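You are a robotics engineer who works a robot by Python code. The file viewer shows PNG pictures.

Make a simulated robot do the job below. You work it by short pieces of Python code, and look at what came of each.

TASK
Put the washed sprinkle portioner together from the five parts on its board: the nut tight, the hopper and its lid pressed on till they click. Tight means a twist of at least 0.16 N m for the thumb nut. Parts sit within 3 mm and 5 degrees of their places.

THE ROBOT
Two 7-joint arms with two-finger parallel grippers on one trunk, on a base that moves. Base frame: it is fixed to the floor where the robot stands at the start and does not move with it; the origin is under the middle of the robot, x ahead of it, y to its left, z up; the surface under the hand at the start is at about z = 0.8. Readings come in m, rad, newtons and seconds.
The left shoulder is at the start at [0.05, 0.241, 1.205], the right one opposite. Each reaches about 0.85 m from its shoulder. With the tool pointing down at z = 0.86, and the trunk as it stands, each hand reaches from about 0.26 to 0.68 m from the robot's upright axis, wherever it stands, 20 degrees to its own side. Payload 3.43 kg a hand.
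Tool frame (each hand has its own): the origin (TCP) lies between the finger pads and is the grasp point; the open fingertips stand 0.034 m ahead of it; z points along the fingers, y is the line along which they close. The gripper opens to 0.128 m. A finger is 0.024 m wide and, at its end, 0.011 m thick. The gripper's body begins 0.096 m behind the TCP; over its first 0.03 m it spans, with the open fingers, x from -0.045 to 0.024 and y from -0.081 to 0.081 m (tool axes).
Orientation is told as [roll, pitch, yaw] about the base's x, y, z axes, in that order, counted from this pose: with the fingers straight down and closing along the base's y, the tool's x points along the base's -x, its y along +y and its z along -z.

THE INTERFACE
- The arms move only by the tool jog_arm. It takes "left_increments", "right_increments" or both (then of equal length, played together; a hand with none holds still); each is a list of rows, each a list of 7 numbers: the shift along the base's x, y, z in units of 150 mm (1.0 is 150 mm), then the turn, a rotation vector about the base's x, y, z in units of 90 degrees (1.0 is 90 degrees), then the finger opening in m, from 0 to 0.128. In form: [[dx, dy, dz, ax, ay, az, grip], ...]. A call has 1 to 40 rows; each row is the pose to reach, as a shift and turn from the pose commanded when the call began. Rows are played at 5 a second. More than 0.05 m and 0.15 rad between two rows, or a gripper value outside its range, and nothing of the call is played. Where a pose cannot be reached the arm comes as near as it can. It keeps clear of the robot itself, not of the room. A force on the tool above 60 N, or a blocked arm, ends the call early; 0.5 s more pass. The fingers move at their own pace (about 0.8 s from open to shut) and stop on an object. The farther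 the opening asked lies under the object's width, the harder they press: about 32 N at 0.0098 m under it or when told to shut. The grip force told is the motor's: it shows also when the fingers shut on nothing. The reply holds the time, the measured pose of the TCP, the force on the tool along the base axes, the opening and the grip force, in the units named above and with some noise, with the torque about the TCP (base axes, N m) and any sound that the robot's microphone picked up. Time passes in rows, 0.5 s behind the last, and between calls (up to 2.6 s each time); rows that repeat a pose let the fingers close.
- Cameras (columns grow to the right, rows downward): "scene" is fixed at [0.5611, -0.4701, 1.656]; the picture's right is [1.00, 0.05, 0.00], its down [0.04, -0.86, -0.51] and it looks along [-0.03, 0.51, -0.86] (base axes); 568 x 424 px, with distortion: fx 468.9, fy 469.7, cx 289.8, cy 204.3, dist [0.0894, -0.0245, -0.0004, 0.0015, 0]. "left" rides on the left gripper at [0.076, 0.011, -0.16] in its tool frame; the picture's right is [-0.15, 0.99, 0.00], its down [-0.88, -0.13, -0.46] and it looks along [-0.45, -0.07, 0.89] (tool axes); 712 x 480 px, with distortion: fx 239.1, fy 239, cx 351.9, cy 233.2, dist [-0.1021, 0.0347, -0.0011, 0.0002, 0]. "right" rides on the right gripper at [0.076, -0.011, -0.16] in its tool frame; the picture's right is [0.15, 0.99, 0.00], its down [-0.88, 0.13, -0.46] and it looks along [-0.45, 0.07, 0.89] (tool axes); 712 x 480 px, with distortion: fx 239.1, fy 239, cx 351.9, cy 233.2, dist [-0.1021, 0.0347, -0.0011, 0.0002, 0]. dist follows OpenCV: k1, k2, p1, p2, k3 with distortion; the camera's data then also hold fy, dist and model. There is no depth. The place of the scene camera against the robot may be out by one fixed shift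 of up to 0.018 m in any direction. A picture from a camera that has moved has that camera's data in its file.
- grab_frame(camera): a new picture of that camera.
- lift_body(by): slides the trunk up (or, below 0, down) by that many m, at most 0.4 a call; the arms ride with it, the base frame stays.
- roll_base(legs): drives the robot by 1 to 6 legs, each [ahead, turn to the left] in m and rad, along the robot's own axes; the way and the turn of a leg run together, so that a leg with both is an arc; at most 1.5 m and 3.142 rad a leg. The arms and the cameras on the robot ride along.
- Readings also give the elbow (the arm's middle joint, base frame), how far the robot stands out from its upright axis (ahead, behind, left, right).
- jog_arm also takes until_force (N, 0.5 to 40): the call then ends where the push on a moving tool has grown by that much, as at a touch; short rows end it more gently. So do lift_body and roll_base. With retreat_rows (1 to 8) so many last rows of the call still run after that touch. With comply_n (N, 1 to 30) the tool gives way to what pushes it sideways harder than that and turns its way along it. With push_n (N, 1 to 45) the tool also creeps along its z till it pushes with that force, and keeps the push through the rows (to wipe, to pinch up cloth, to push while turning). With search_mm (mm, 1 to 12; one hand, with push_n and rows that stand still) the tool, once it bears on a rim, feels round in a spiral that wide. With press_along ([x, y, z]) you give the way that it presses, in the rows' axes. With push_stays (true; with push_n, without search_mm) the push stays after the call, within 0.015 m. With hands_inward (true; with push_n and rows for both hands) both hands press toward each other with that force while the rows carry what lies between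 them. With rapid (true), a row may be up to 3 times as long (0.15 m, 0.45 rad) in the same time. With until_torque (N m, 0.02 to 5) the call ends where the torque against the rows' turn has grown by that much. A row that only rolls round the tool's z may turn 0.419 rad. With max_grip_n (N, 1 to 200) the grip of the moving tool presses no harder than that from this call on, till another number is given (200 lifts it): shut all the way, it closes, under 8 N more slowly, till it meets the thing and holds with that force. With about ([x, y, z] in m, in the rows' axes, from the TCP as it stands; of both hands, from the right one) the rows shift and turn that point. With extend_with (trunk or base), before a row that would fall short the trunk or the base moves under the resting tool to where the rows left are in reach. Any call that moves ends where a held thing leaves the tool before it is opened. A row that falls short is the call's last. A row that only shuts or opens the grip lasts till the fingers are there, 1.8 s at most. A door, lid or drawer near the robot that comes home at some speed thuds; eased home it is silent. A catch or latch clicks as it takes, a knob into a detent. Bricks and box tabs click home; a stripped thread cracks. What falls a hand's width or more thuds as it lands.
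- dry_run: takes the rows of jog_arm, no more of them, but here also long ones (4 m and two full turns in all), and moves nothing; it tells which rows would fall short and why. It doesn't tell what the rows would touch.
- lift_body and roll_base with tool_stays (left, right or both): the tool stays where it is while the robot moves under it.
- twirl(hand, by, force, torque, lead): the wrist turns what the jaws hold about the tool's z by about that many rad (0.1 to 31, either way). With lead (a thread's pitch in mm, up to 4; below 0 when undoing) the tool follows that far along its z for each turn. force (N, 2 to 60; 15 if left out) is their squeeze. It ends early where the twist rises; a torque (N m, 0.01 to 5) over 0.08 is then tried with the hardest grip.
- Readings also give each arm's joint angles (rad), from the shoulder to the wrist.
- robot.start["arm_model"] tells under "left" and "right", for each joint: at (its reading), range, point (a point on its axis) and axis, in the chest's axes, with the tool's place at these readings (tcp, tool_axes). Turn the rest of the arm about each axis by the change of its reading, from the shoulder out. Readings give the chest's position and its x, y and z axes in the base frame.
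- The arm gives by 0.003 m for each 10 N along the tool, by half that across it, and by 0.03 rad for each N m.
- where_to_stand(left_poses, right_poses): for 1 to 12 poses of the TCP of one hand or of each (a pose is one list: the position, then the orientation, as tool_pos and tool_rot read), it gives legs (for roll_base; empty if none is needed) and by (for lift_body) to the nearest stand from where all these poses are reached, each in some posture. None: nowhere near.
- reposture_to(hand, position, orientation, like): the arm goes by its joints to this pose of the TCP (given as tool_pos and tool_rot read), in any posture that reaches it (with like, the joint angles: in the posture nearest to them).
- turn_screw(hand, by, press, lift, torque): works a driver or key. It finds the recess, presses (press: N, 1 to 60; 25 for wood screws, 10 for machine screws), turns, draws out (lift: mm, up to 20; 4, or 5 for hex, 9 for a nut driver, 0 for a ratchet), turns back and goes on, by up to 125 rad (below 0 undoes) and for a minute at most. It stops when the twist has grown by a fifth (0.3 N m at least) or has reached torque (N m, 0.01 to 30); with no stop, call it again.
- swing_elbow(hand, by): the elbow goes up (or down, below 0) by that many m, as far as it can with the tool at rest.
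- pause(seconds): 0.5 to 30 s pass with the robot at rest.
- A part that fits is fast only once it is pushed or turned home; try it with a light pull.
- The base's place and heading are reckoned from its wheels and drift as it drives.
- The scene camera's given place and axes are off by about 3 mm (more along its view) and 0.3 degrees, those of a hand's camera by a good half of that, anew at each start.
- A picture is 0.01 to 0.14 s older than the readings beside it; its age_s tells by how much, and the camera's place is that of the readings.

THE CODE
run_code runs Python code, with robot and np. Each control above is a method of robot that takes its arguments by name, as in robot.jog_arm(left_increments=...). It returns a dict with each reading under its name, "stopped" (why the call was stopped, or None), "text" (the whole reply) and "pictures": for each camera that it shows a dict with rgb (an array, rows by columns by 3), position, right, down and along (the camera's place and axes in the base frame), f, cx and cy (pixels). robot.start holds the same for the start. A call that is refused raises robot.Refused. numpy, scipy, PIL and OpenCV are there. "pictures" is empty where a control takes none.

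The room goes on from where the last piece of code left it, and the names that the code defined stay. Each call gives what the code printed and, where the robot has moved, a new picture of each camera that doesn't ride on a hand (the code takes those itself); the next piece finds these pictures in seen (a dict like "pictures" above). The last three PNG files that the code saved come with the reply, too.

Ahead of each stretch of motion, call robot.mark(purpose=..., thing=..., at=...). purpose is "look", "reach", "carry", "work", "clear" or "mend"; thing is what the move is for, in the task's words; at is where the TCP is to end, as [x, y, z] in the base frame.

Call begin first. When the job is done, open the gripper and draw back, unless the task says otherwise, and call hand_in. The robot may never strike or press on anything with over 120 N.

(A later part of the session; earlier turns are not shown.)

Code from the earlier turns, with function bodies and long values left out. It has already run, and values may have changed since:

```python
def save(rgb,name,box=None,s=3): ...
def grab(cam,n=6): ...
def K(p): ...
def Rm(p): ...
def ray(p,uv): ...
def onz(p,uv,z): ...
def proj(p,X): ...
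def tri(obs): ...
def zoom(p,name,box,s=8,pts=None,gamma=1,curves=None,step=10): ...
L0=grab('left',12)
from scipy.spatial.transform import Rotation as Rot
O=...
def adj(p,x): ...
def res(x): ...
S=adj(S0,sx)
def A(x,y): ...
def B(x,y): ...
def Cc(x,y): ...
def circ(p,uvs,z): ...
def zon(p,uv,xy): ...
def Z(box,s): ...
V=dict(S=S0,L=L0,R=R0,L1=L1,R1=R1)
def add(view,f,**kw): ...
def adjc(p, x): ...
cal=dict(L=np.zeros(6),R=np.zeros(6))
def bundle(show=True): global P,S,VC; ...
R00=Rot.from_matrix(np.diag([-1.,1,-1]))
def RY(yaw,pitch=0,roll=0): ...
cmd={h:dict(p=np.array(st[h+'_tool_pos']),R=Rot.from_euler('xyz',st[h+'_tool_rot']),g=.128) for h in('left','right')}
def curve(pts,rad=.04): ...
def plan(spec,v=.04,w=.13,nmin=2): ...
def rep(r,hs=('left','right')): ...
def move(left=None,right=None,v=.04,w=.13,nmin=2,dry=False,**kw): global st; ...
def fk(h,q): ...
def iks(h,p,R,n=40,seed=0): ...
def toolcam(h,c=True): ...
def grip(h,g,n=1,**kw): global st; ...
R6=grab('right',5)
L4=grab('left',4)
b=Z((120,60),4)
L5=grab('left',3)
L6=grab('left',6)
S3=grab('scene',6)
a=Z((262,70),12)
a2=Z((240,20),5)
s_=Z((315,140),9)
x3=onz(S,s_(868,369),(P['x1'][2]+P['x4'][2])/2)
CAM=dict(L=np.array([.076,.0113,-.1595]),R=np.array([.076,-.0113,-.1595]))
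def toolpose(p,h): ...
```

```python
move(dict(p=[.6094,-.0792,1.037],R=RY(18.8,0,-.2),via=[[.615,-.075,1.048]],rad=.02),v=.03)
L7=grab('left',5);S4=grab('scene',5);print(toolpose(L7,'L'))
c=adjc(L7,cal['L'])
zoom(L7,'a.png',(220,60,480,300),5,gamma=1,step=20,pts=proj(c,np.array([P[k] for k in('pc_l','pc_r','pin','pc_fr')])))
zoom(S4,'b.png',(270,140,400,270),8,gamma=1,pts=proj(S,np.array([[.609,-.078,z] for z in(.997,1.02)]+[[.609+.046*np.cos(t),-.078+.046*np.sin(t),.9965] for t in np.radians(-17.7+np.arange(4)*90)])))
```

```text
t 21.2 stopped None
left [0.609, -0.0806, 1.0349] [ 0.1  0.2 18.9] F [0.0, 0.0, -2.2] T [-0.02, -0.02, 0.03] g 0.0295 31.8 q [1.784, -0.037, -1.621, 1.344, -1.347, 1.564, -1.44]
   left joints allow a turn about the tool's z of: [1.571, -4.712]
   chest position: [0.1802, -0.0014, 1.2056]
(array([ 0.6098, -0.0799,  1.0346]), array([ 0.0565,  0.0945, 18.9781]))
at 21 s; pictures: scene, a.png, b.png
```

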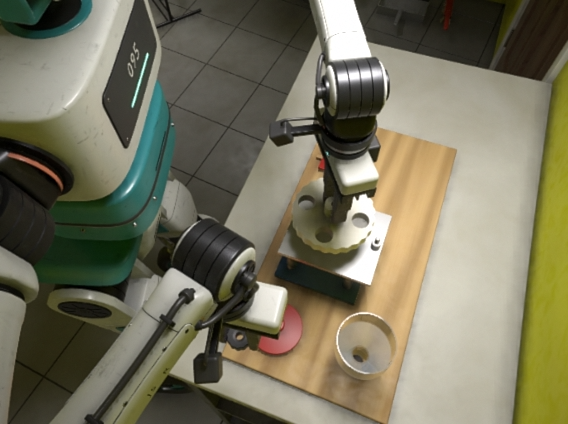

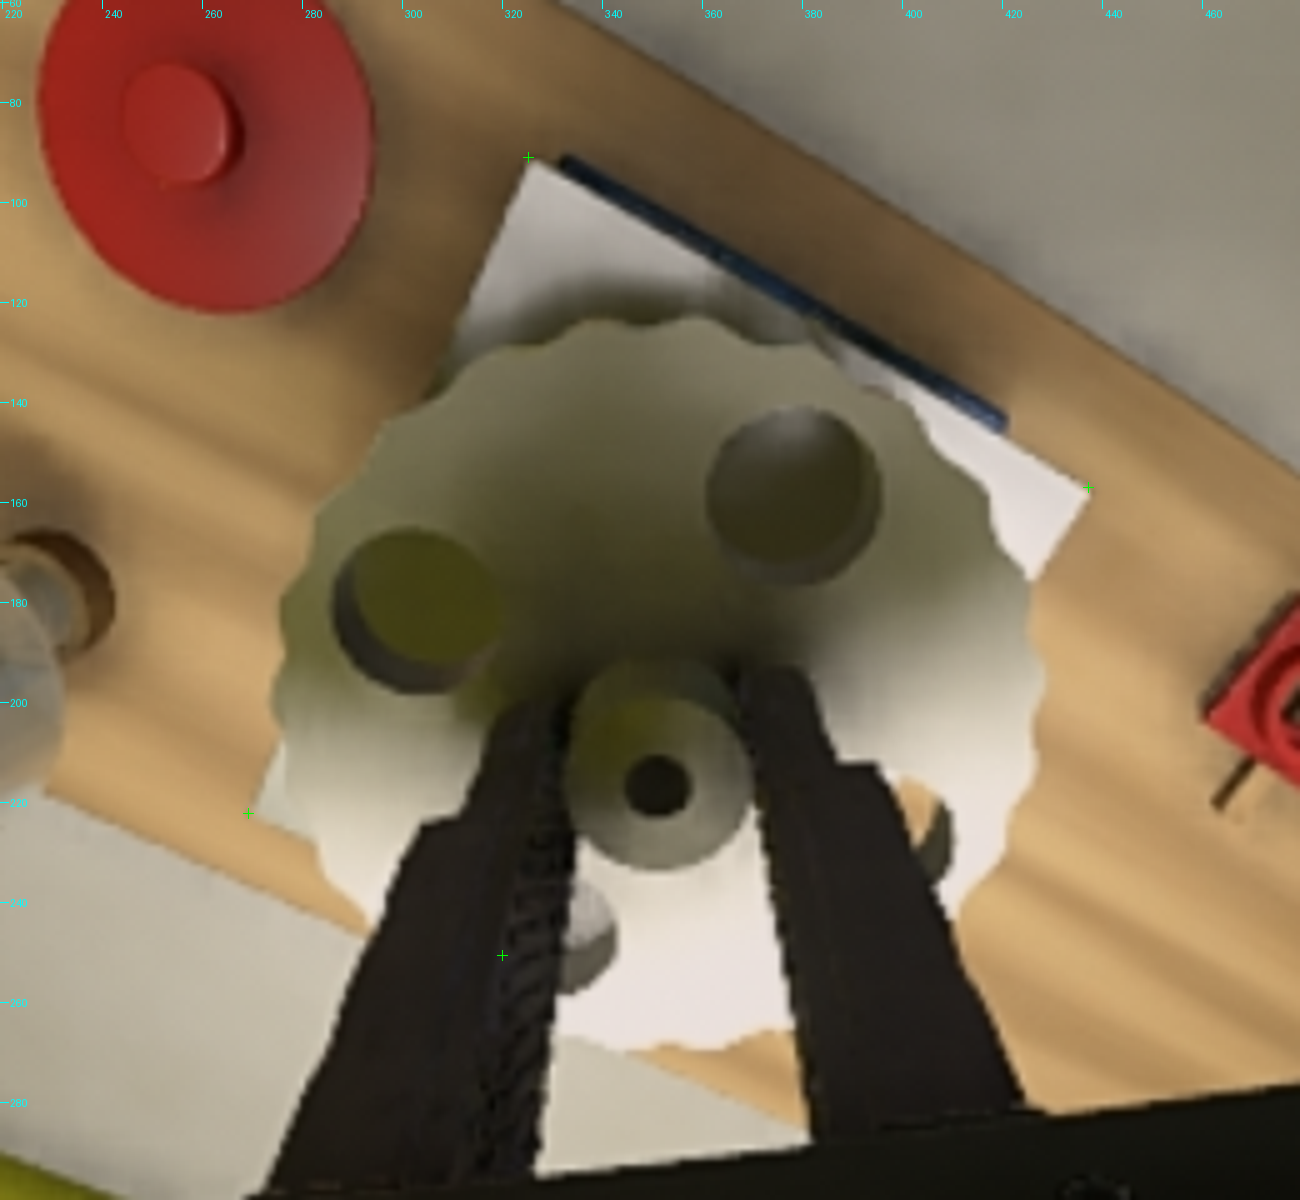

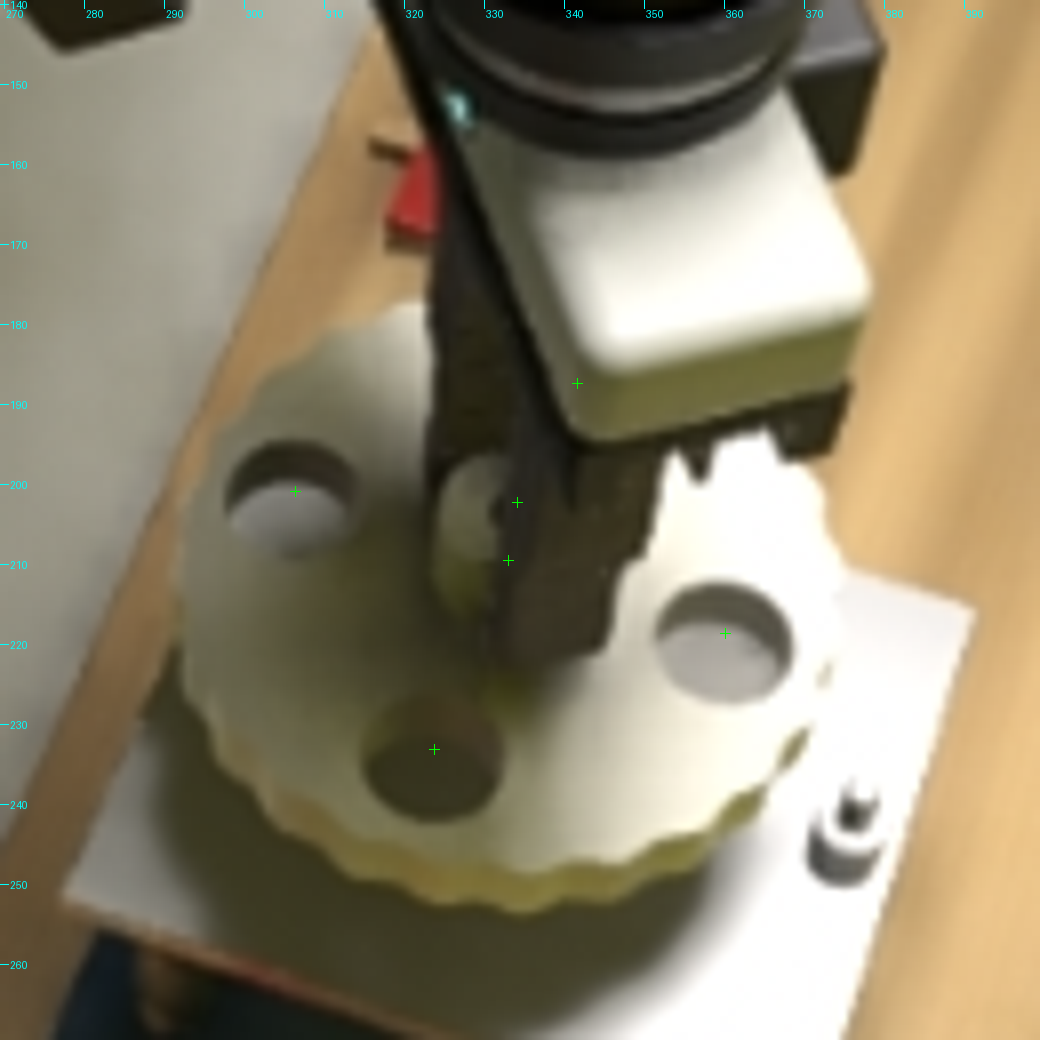

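```python
move(dict(p=[.6096,-.0775,.974],via=[[.6096,-.0775,1.034]],rad=.002),v=.005,until_force=4)
L8=grab('left',4);print(toolpose(L8,'L'))
zoom(L8,'a.png',(220,60,480,300),5,gamma=1,step=20)
```

```text
t 23.3 stopped stopped in row 8 (left hand): the force on the tool changed by as much as was asked; the commanded pose now lies on the row's line, as far along as the tool got
left [0.6105, -0.0784, 1.0173] [-0.1 -0.2 19.1] F [-0.1, 0.1, -2.6] T [0.0, -0.01, 0.03] g 0.0295 32.0 q [1.758, -0.028, -1.644, 1.367, -1.377, 1.532, -1.428]
   left joints allow a turn about the tool's z of: [1.571, -4.712]
   chest position: [0.18, -0.0013, 1.2056]
   stopped in row 8 (left hand): the force on the tool changed by as much as was asked; the commanded pose now lies on the row's line, as far along as the tool got
(array([ 0.6103, -0.0786,  1.0155]), array([-0.116 , -0.1908, 19.0459]))
at 23 s; pictures: scene, a.png
```

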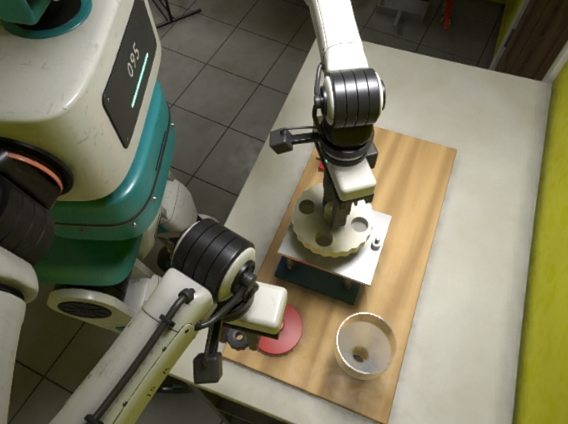

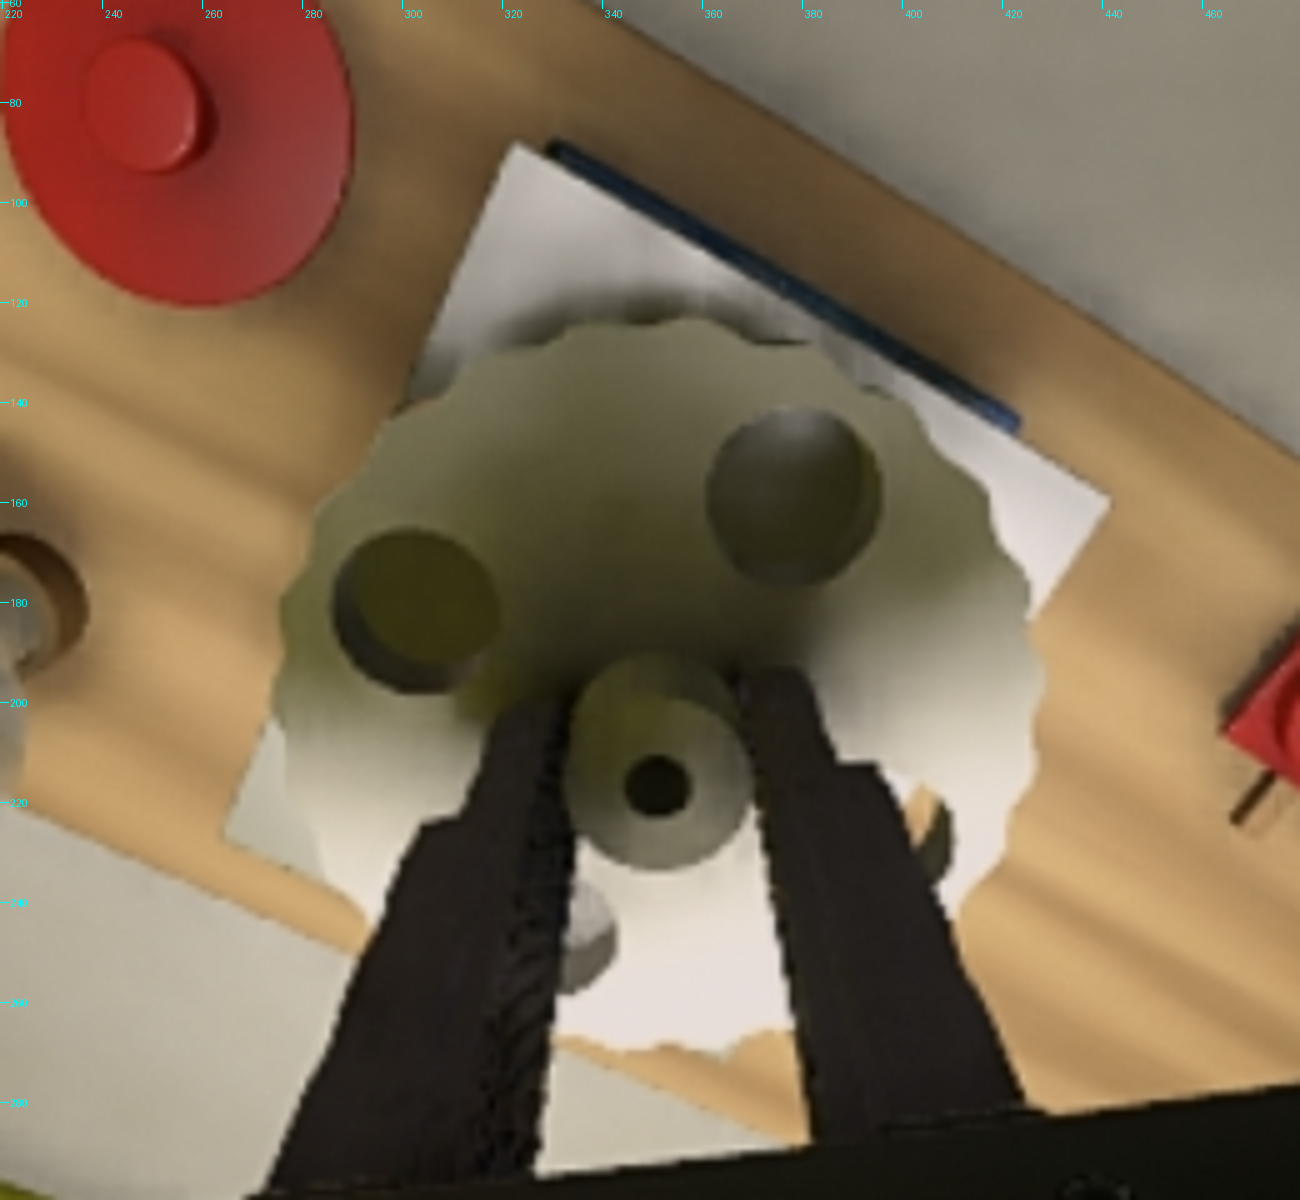

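```python
cmd['left']['p']=np.array([.6096,-.0775,1.0175])
move(dict(p=[.6094,-.0774,.973]),v=.005,until_force=7)
L8=grab('left',4);print(toolpose(L8,'L'))
zoom(L8,'a.png',(220,60,480,300),5,gamma=1,step=20)
```

```text
t 26.5 stopped stopped in row 12 (left hand): the force on the tool changed by as much as was asked; the commanded pose now lies on the row's line, as far along as the tool got
left [0.6105, -0.0767, 0.9776] [ 0.2 -0.1 19.1] F [-0.2, -0.6, -2.7] T [0.03, -0.02, 0.03] g 0.0295 32.4 q [1.693, -0.031, -1.695, 1.377, -1.429, 1.473, -1.417]
   left joints allow a turn about the tool's z of: [1.571, -4.538]
   chest position: [0.1801, -0.0014, 1.2056]
   stopped in row 12 (left hand): the force on the tool changed by as much as was asked; the commanded pose now lies on the row's line, as far along as the tool got
(array([ 0.6105, -0.0791,  0.9754]), array([ 0.173 , -0.1046, 19.073 ]))
at 26 s; pictures: scene, a.png
```

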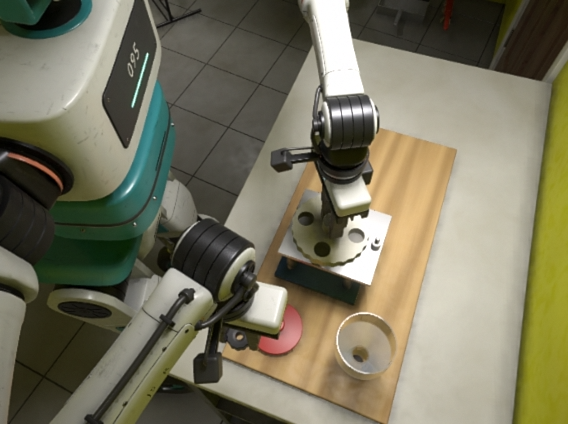

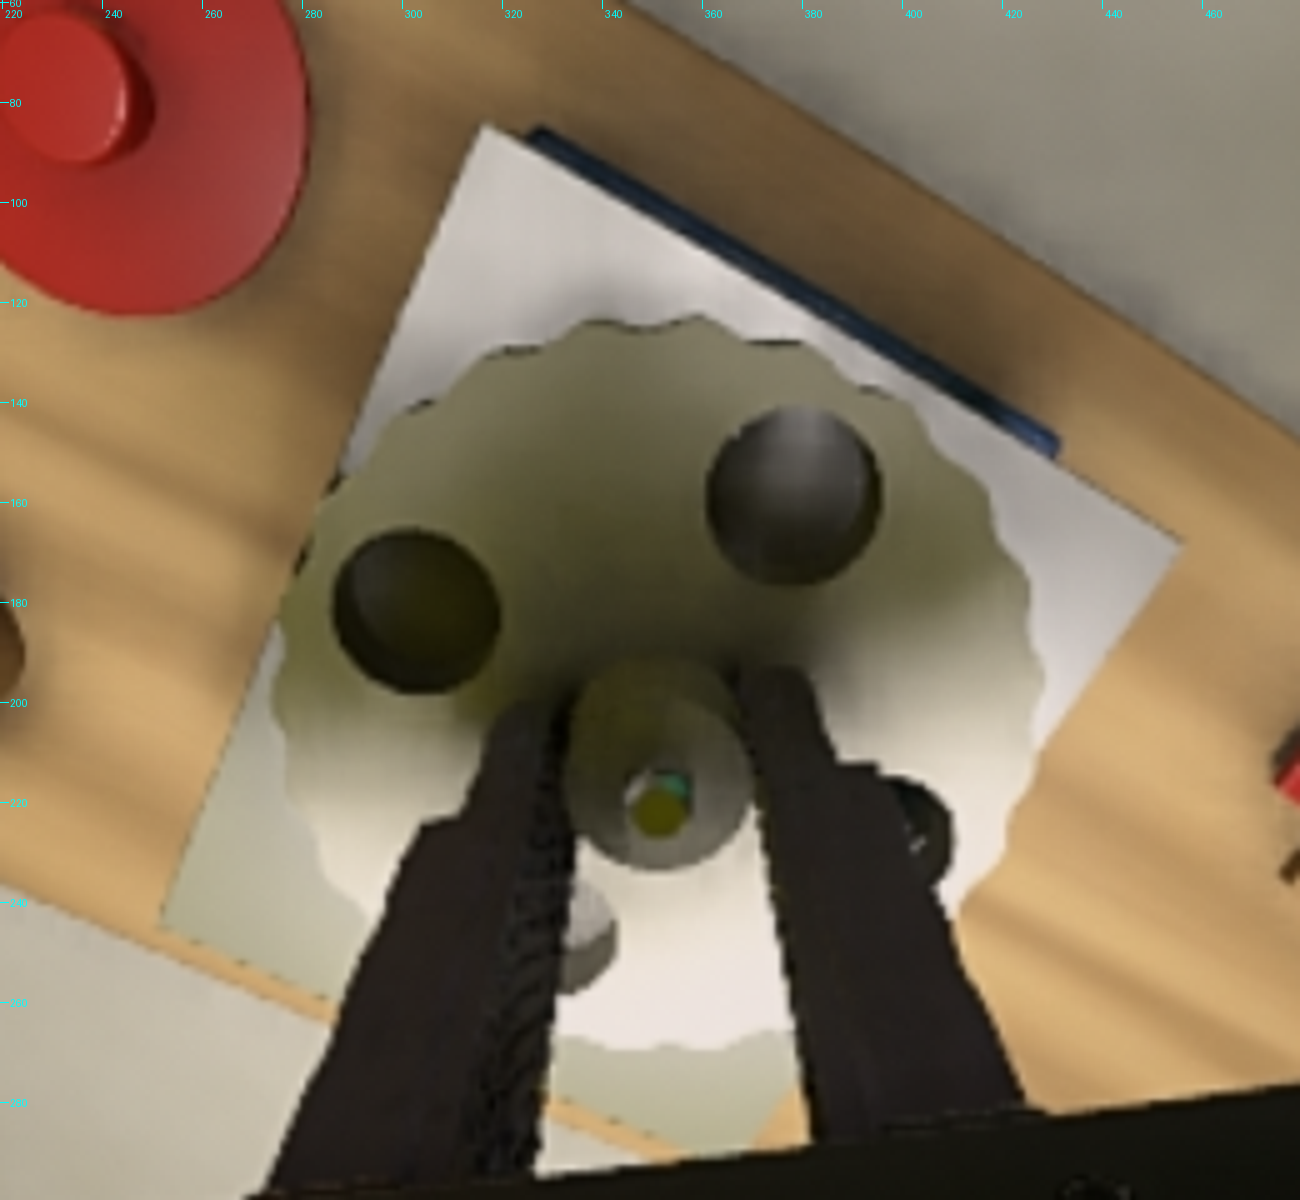

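```python
cmd['left']['p']=np.array([.6094,-.0774,.978])
robot.mark(purpose='clear',thing='portioning wheel',at=[.6094,-.0774,1.02])
grip('left',.05)
robot.mark(purpose='reach',thing='red bridge',at=[.635,.1844,.863])
move(dict(p=[.635,.1844,.90],R=RY(69.5),g=.07,gs=(.2,.7),rs=(.08,.95),via=[[.6094,-.0774,1.03],[.62,.04,1.03],[.635,.1844,.97]],rad=.05))
L9=grab('left',5);S5=grab('scene',5);print(toolpose(L9,'L'))
c=adjc(L9,cal['L'])
zoom(L9,'a.png',(280,100,430,300),6,gamma=.7,step=20,pts=proj(c,np.array([P[k] for k in('mr','er','sh')])))
zoom(S5,'b.png',(270,170,400,290),8,gamma=1.5)
```

```text
t 27.4 stopped None
left [0.6105, -0.0768, 0.9777] [ 0.2 -0.2 18.9] F [0.2, -0.2, -0.6] T [0.0, 0.01, -0.01] g 0.0504 0.1 q [1.693, -0.031, -1.695, 1.377, -1.429, 1.473, -1.417]
   left_mean force: [-0.22, 0.08, -0.56]
   right_mean force: [-0.09, -0.07, -0.27]
   left joints allow a turn about the tool's z of: [1.571, -4.538]
   chest position: [0.18, -0.0014, 1.2056]
t 30.5 stopped None
left [0.6353, 0.1835, 0.8987] [ 0.1  0.  69.3] F [-0.1, 0.7, -0.1] T [-0.02, 0.01, -0.01] g 0.0684 0.1 q [1.595, 0.71, -1.829, 1.778, -1.602, 1.332, -0.864]
   left joints allow a turn about the tool's z of: [2.094, -3.84]
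   chest position: [0.1799, -0.0013, 1.2052]
(array([0.6351, 0.1849, 0.8972]), array([ 0.0653, -0.0552, 69.4888]))
at 30 s; pictures: scene, a.png, b.png
```

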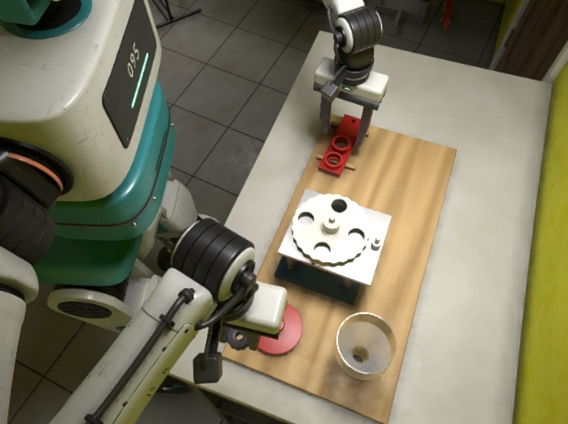

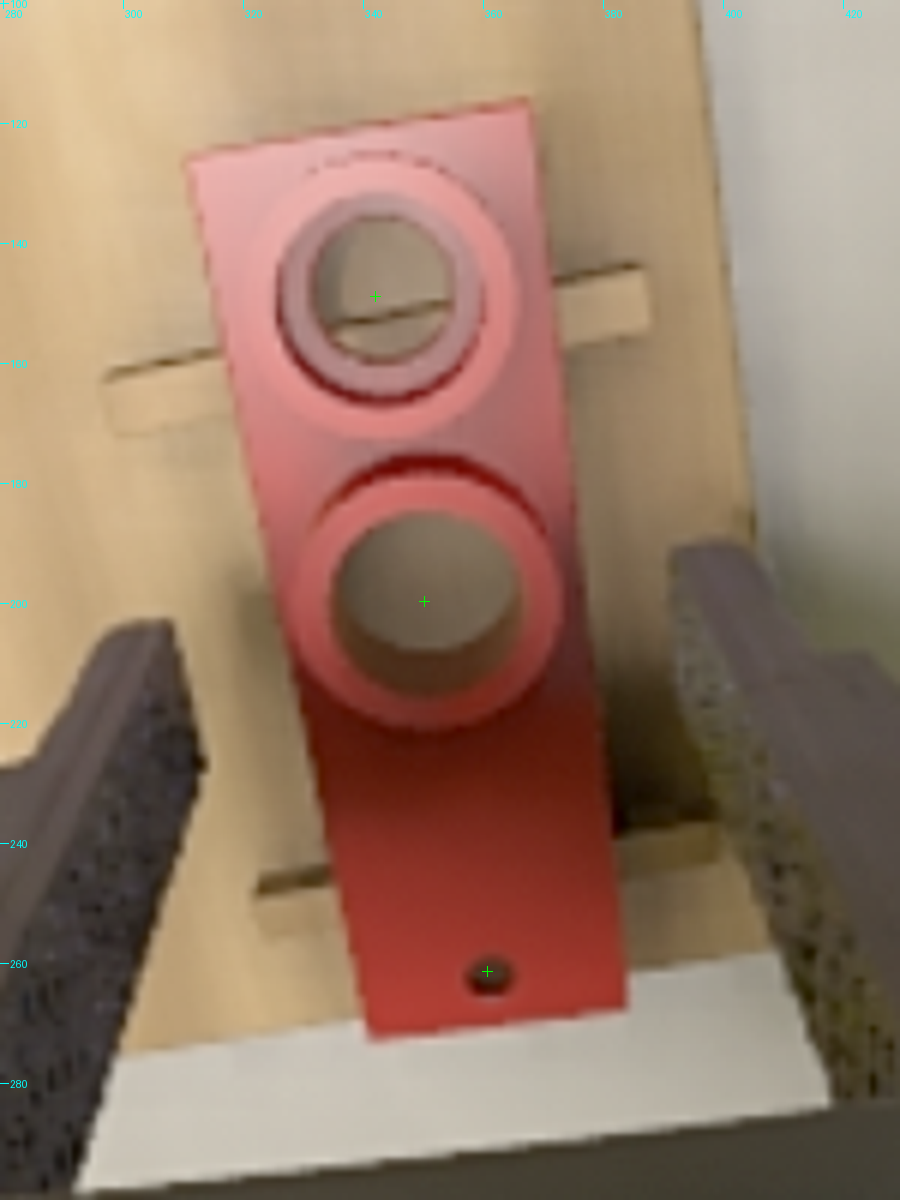

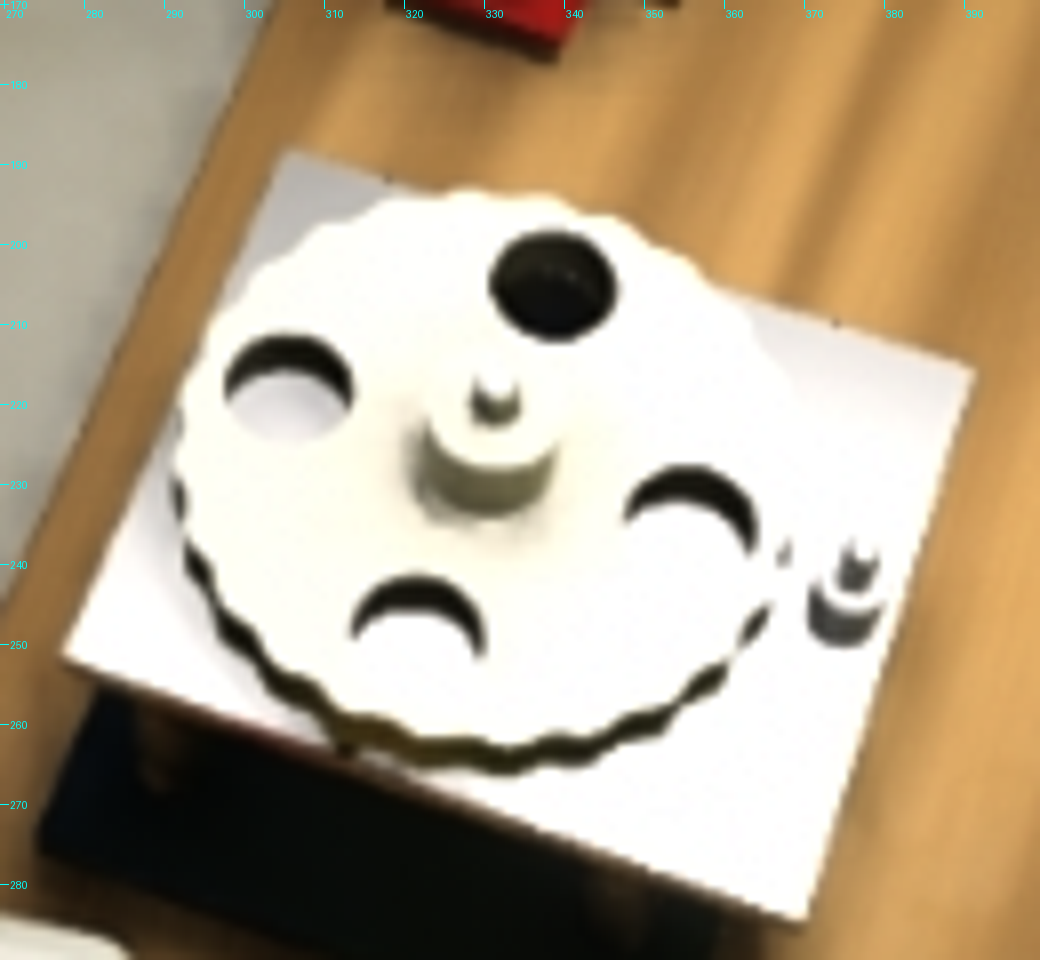

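```python
V['L9']=L9;a=Z((280,100),6)
add('L9',a,mr=(426,605),er=(381,300),sh=(489,975),b3=(185,156),b4=(531,97),b1=(630,1008),b2=(368,1041))
bundle(False)
for k in('mr','er','sh','b1','b2','b3','b4','axt','pin','psh'):print(k,P[k],{v:np.round(proj(VC[v],P[k])-uv,1).tolist() for v,uv in O[k].items()})
ang=lambda d:np.degrees(np.arctan2(d[1],d[0]))
print(ang(P['sh']-P['mr']),ang(P['sh']-P['er']),np.linalg.norm((P['sh']-P['mr'])[:2]),np.linalg.norm((P['er']-P['mr'])[:2]),ang(P['pin']-P['axt']),np.linalg.norm((P['pin']-P['axt'])[:2]))
print(circ(VC['L9'],[a(331,605),a(426,511),a(522,603),a(427,699)],P['mr'][2]),circ(VC['L9'],[a(277,300),a(380,190),a(486,297),a(383,409)],P['er'][2]),circ(VC['L9'],[a(465,975),a(489,954),a(513,975),a(489,996)],P['sh'][2]))
Lx=grab('left',2);d=np.abs(Lx['rgb'][110:280,300:390].astype(float)-L9['rgb'][110:280,300:390]).mean();print(d)
if d<6:
    move(dict(p=[P['mr'][0]+.0003,P['mr'][1]+.0005,.864],g=.06),v=.015)
    L10=grab('left',3)
    grip('left',.028)
L11=grab('left',3)
zoom(L10,'a.png',(280,100,430,300),6,gamma=.7,step=20);zoom(L11,'b.png',(280,100,430,300),6,gamma=.7,step=20)
```

```text
[[ 0.0008  0.0006 -0.0001 -0.0033  0.0016  0.0003]
 [ 0.0021 -0.0003  0.0003 -0.0022 -0.0005 -0.0035]
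 [-0.0003  0.0003  0.0002 -0.     -0.      0.0039]
 [ 0.0007  0.0064  0.0042 -0.0013  0.0001  0.0086]] 57.8286334733226
mr [0.635  0.1844 0.8418] {'S': [-0.2, -0.0], 'L': [0.1, 0.0], 'L1': [0.1, 0.1], 'R1': [-0.0, 0.0], 'L9': [-0.0, -0.1]}
er [0.6186 0.141  0.8379] {'S': [-0.3, 0.1], 'L': [0.2, -0.3], 'L1': [0.1, 0.3], 'R1': [0.3, -0.1], 'L9': [-0.2, -0.1]}
sh [0.6637 0.2611 0.8259] {'S': [0.1, -0.0], 'L': [0.0, 0.2], 'L1': [0.0, -0.2], 'R1': [-0.0, -0.0], 'L9': [0.0, -0.0]}
b1 [0.6432 0.2818 0.8252] {'L1': [0.2, 0.5], 'R1': [0.2, -0.2], 'S': [-0.1, -0.1], 'L9': [-0.0, -0.2]}
b2 [0.6919 0.2637 0.8255] {'L1': [-0.1, 0.3], 'R1': [-0.2, 0.3], 'S': [0.0, -0.1], 'L9': [0.4, -0.1]}
b3 [0.6347 0.11   0.824 ] {'L1': [-0.0, -0.1], 'R1': [-0.3, 1.0], 'S': [0.5, 0.4], 'L2': [-0.1, -0.3], 'L6': [0.0, 0.3], 'L9': [0.5, 0.1]}
b4 [0.5864 0.1277 0.8247] {'L1': [-0.2, -0.5], 'R1': [0.3, -0.2], 'S': [-0.2, -0.1], 'L6': [0.1, -0.3], 'L9': [-0.7, 0.3]}
axt [ 0.609  -0.0779  0.9718] {'S': [0.2, 0.5], 'R': [0.2, 0.2], 'R2': [0.0, 0.1], 'L6': [0.1, -0.1]}
pin [ 0.6872 -0.1027  0.9523] {'L6': [0.0, -0.0], 'S': [0.1, -0.0]}
psh [ 0.6877 -0.1029  0.9389] {'L6': [0.0, -0.1], 'S': [0.2, -0.0]}
69.44865881811269 69.40425737090715 0.0818838764567577 0.046451026676818746 -17.567268746046306 0.08211166999437483
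(array([0.6352, 0.185 ]), np.float64(0.0307)) (array([0.6186, 0.1415]), np.float64(0.031)) (array([0.6638, 0.2611]), np.float64(0.0096))
1.1467538126361656
t 31.7 stopped None
left [0.6357, 0.1833, 0.8625] [ 0.1  0.  69.3] F [-0.9, 0.1, -0.6] T [0.02, 0.03, 0.03] g 0.0606 0.1 q [1.541, 0.691, -1.876, 1.742, -1.649, 1.257, -0.866]
   left joints allow a turn about the tool's z of: [2.094, -3.84]
   chest position: [0.1799, 0.0009, 1.2063]
t 32.4 stopped None
left [0.6357, 0.1834, 0.8624] [ 0.1  0.  69.3] F [0.8, 0.1, 1.2] T [0.04, 0.02, -0.02] g 0.0394 32.1 q [1.541, 0.691, -1.876, 1.74, -1.649, 1.257, -0.866]
   left_mean force: [0.08, 0.12, 0.21]
   right_mean force: [-0.09, -0.07, -0.1]
   left joints allow a turn about the tool's z of: [2.094, -3.84]
   chest position: [0.1799, 0.0008, 1.2063]
at 32 s; pictures: scene, a.png, b.png
```

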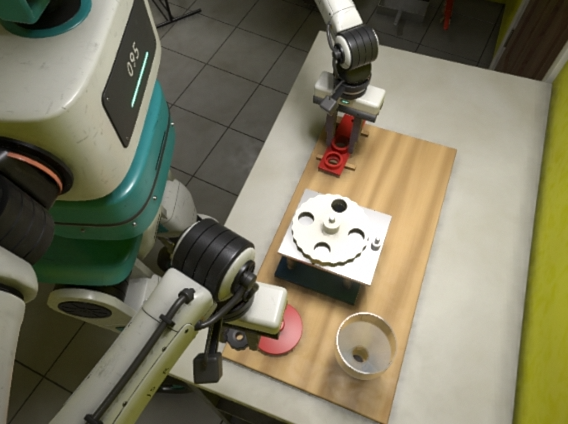

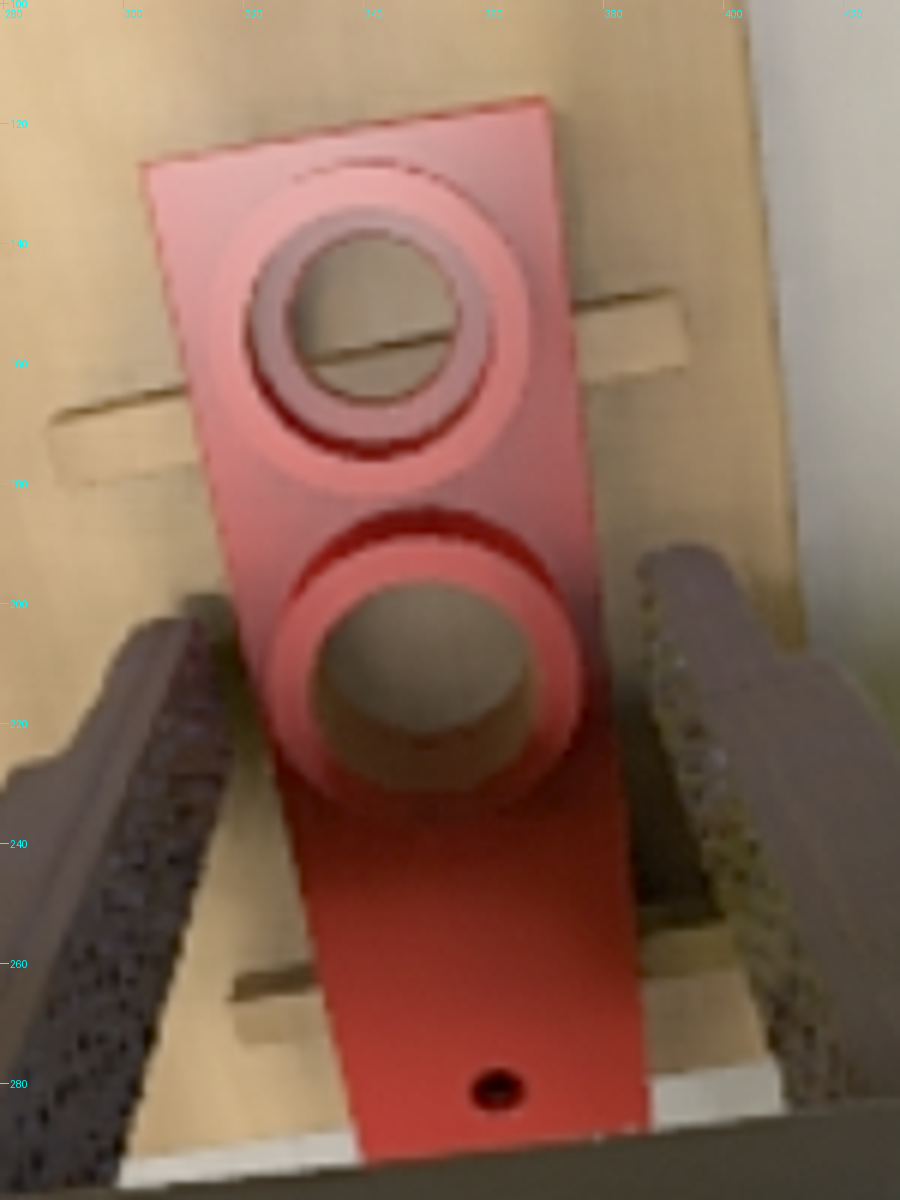

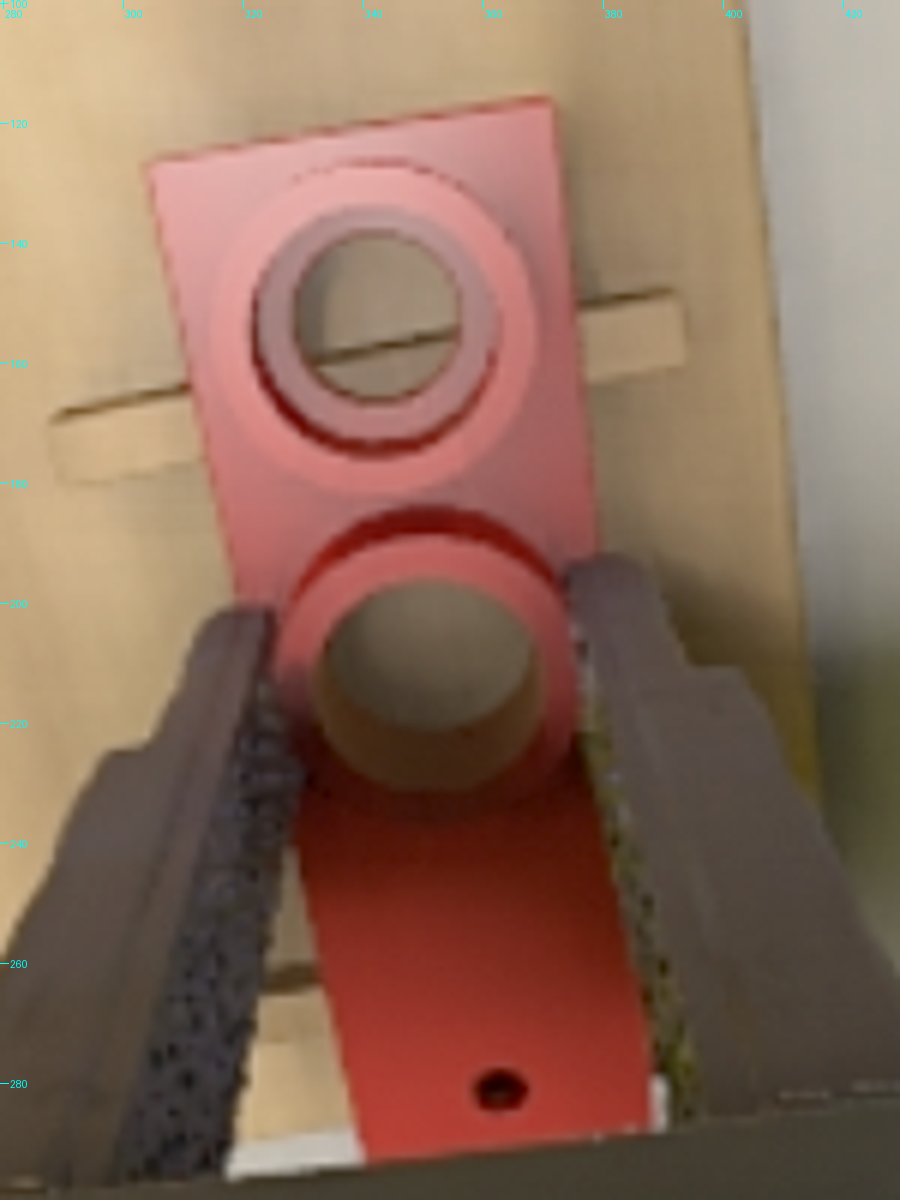

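```python
def tcam(h):
    sg=1 if h=='L' else -1;p=dict(L0);p.update(position=CAM[h].copy(),right=np.array([-.1475*sg,.9891,0]),down=np.array([-.8803,-.1313*sg,-.456]),along=np.array([-.451,-.0673*sg,.89]));return adjc(p,cal[h])
T=tcam('L');hubT=onz(T,(350.9,216.7),.0135);mrT=onz(T,a(430,685),.0198);shT=onz(T,a(500,1089),.0357);erT=onz(T,a(375,332),.0237)
print(hubT,mrT,shT,erT,ang(erT-shT))
print('bottom',zon(T,a(438,731),onz(T,a(438,793),.0198)[:2]))
dy=ang(R00.apply(shT-erT));yaw=-17.6-dy;print(dy,yaw)
off=RY(18.8).apply(R00.apply(hubT))-RY(yaw).apply(R00.apply(mrT));print(off)
tgt=np.array([.6094,-.0774])+off[:2]
robot.mark(purpose='carry',thing='red bridge',at=[*tgt,.983])
move(dict(p=[*tgt,1.022],R=RY(yaw-.2,0,-.15),rs=(.08,.92),via=[[.635,.185,1.0],[.62,.05,1.06],[*tgt,1.06]],rad=.05))
L12=grab('left',5);S6=grab('scene',5);print(toolpose(L12,'L'))
c=adjc(L12,cal['L'])
zoom(L12,'a.png',(250,70,450,300),6,gamma=.7,step=20,pts=proj(c,np.array([P[k] for k in('pc_l','pc_r','pin','pc_fr','axt')])))
zoom(S6,'b.png',(270,170,400,290),8,gamma=1)
```

```text
[0.0014 0.0005 0.0135] [0.0013 0.0007 0.0198] [-0.0812  0.0005  0.0357] [0.0477 0.0008 0.0237] 0.11784988988216928
bottom [-0.0151 -0.0005  0.0408]
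-0.11784988988216928 -17.482150110117832
[-0.0005 -0.001   0.0063]
t 36.6 stopped None
left [0.6087, -0.079, 1.0198] [ -0.1   0.1 -17.6] F [-0.2, -0.1, -1.3] T [0.0, 0.05, -0.04] g 0.0391 31.4 q [1.744, -0.028, -1.616, 1.363, -1.391, 1.557, -2.065]
   left joints allow a turn about the tool's z of: [0.873, -5.236]
   chest position: [0.1807, 0.0001, 1.2047]
(array([ 0.611 , -0.0786,  1.0196]), array([ -0.0727,   0.0968, -17.5654]))
at 37 s; pictures: scene, a.png, b.png
```

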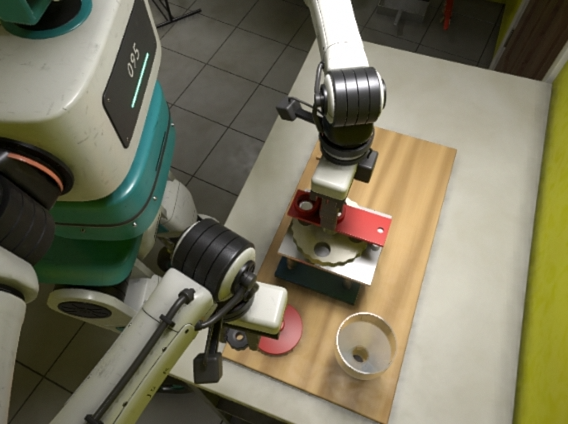

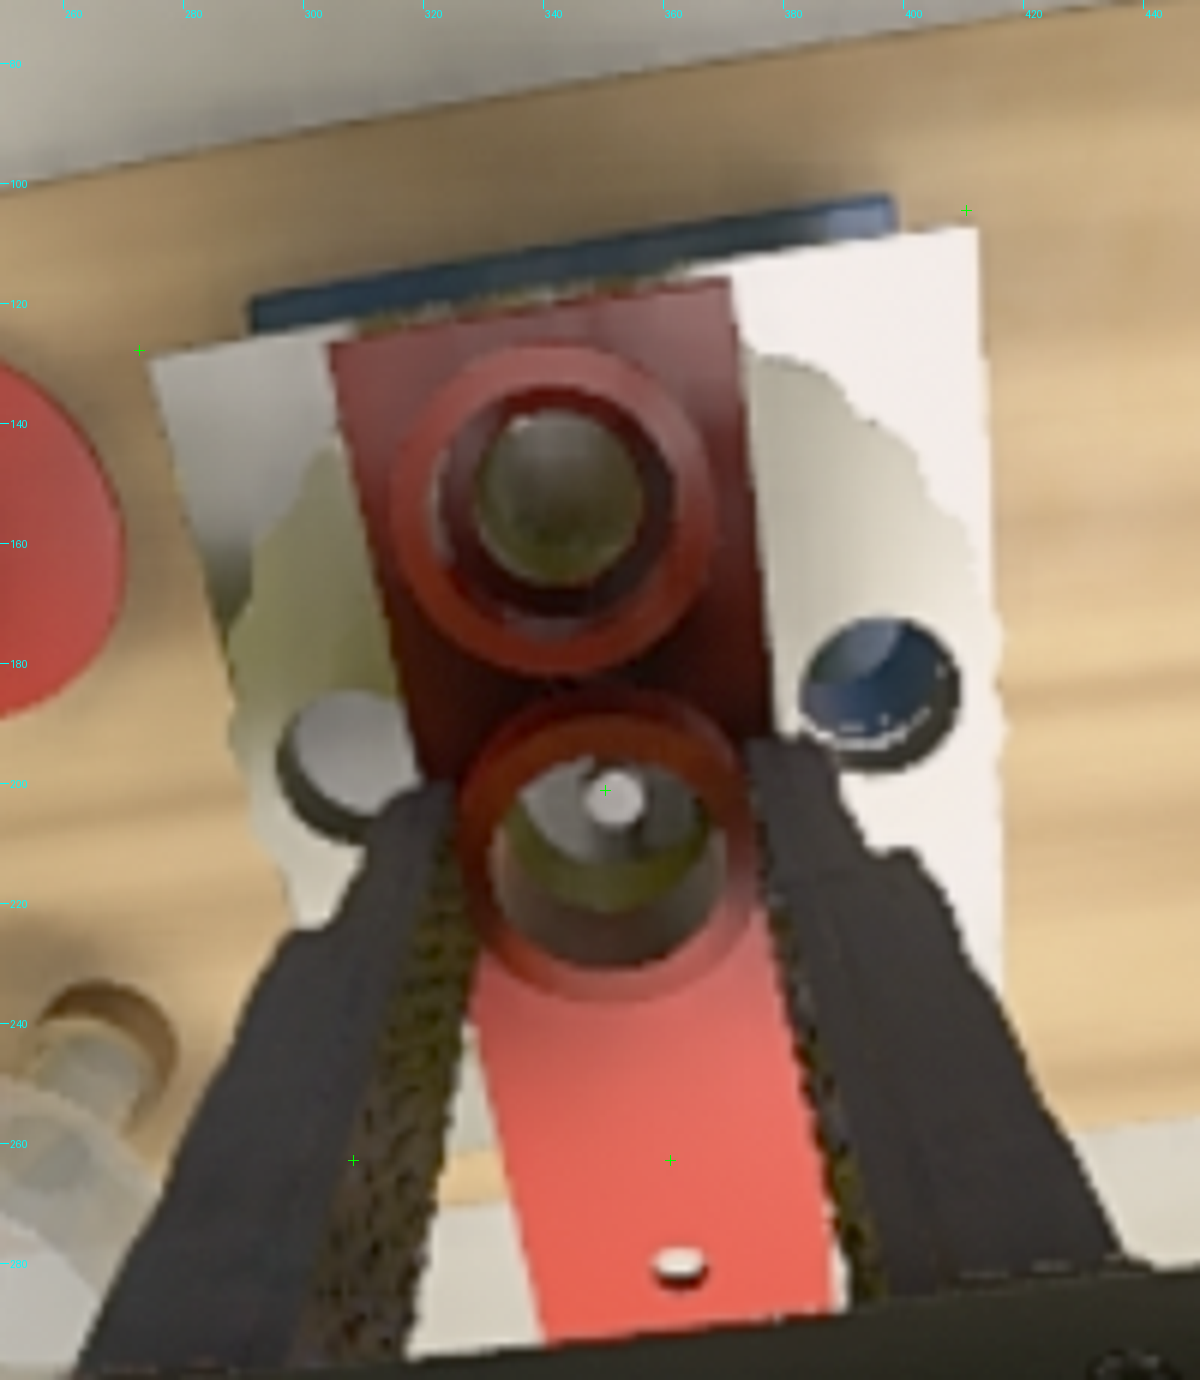

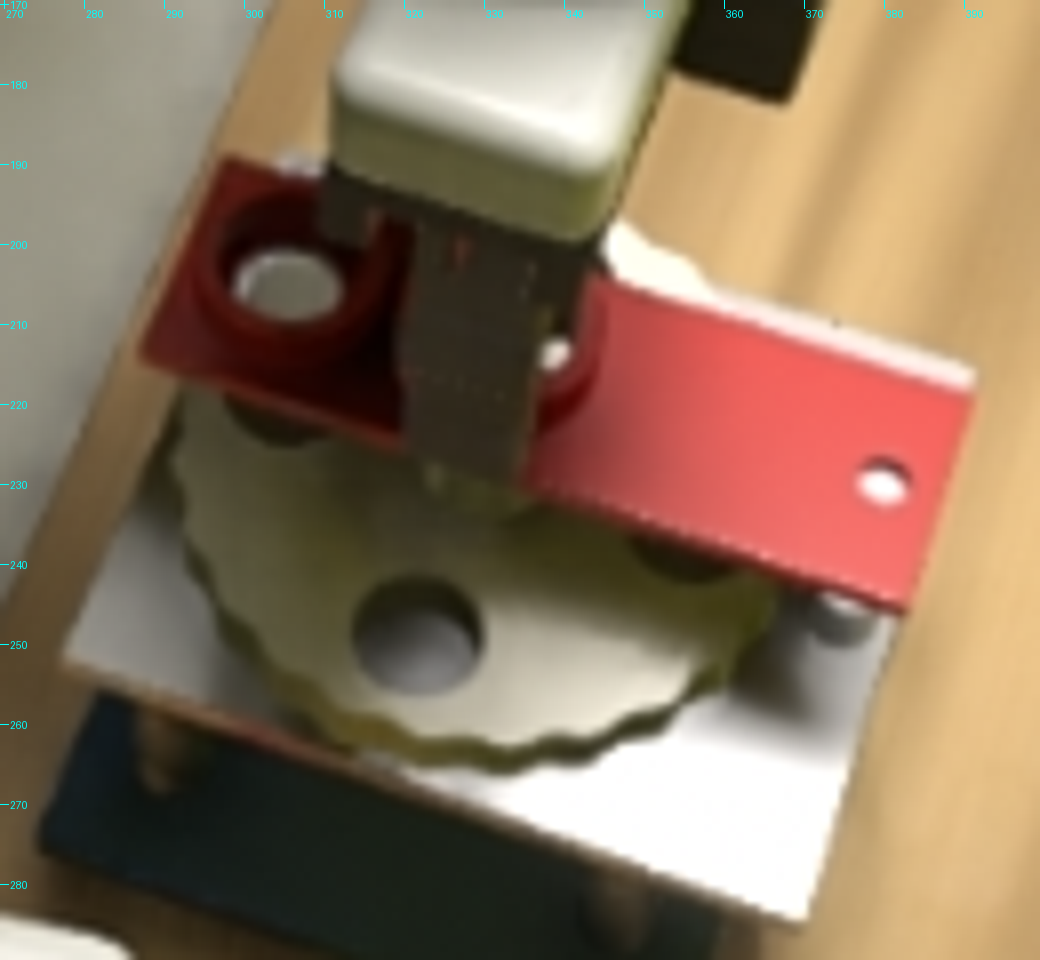

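```python
a=Z((250,70),6)
ax=onz(T,a(614,798),.048);pl=onz(T,a(978,226),.1005);pr=onz(T,a(149,362),.1005)
m=onz(T,a(610,864),.0198);sh=onz(T,a(680,1268),.0357)
h1=onz(T,a(881,694),.080)
print(ax,m,sh,pl,pr,np.linalg.norm(pl-pr),ang(pl-pr),ang(m-sh),(pl+pr)/2,h1)
print('deck edge',ang(P['pc_l']-P['pc_r']),ang(P['pc_fr']-P['pc_r']),ang(P['bc_l']-P['bc_r']))
d=RY(-17.6).apply(R00.apply(ax-m));print(d)
s_=Z((270,170),8);print(onz(S,s_(884,480),.984),P['pin'])
```

```text
[0.0006 0.0012 0.048 ] [0.0015 0.0008 0.0198] [-0.081   0.0005  0.0357] [0.0721 0.0725 0.1005] [ 0.0719 -0.0684  0.1005] 0.1408968813653311 89.93821343540863 0.15434099061083068 [0.072  0.0021 0.1005] [0.0011 0.0477 0.08  ]
deck edge 72.64972238607356 -17.684118950620896 72.49232774606025
[ 0.001   0.0002 -0.0282]
[ 0.6861 -0.103   0.984 ] [ 0.6872 -0.1027  0.9523]
at 37 s; pictures: none, as the robot has not moved
```

```python
tgt2=tgt+[.0009,.0002]
move(dict(p=[*tgt2,.978],via=[[*tgt2,1.015]],rad=.003,R=RY(yaw,0,-.15),rs=(0,.2)),v=.005,until_force=8)
L13=grab('left',4);S7=grab('scene',4);print(toolpose(L13,'L'))
zoom(L13,'a.png',(250,70,450,300),6,gamma=.7,step=20)
zoom(S7,'b.png',(270,170,400,290),8,gamma=1)
```

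```text
t 39.1 stopped None
left [0.6101, -0.0793, 0.9803] [  0.   -0.1 -17.6] F [-0.1, -0.3, 6.5] T [0.26, 0.09, 0.04] g 0.0391 31.4 q [1.679, -0.03, -1.667, 1.372, -1.445, 1.497, -2.059]
   left joints allow a turn about the tool's z of: [0.873, -5.236]
   chest position: [0.1791, -0.0005, 1.2049]
(array([ 0.6118, -0.0779,  0.9794]), array([  0.068 ,   0.0966, -17.538 ]))
at 39 s; pictures: scene, a.png, b.png
```

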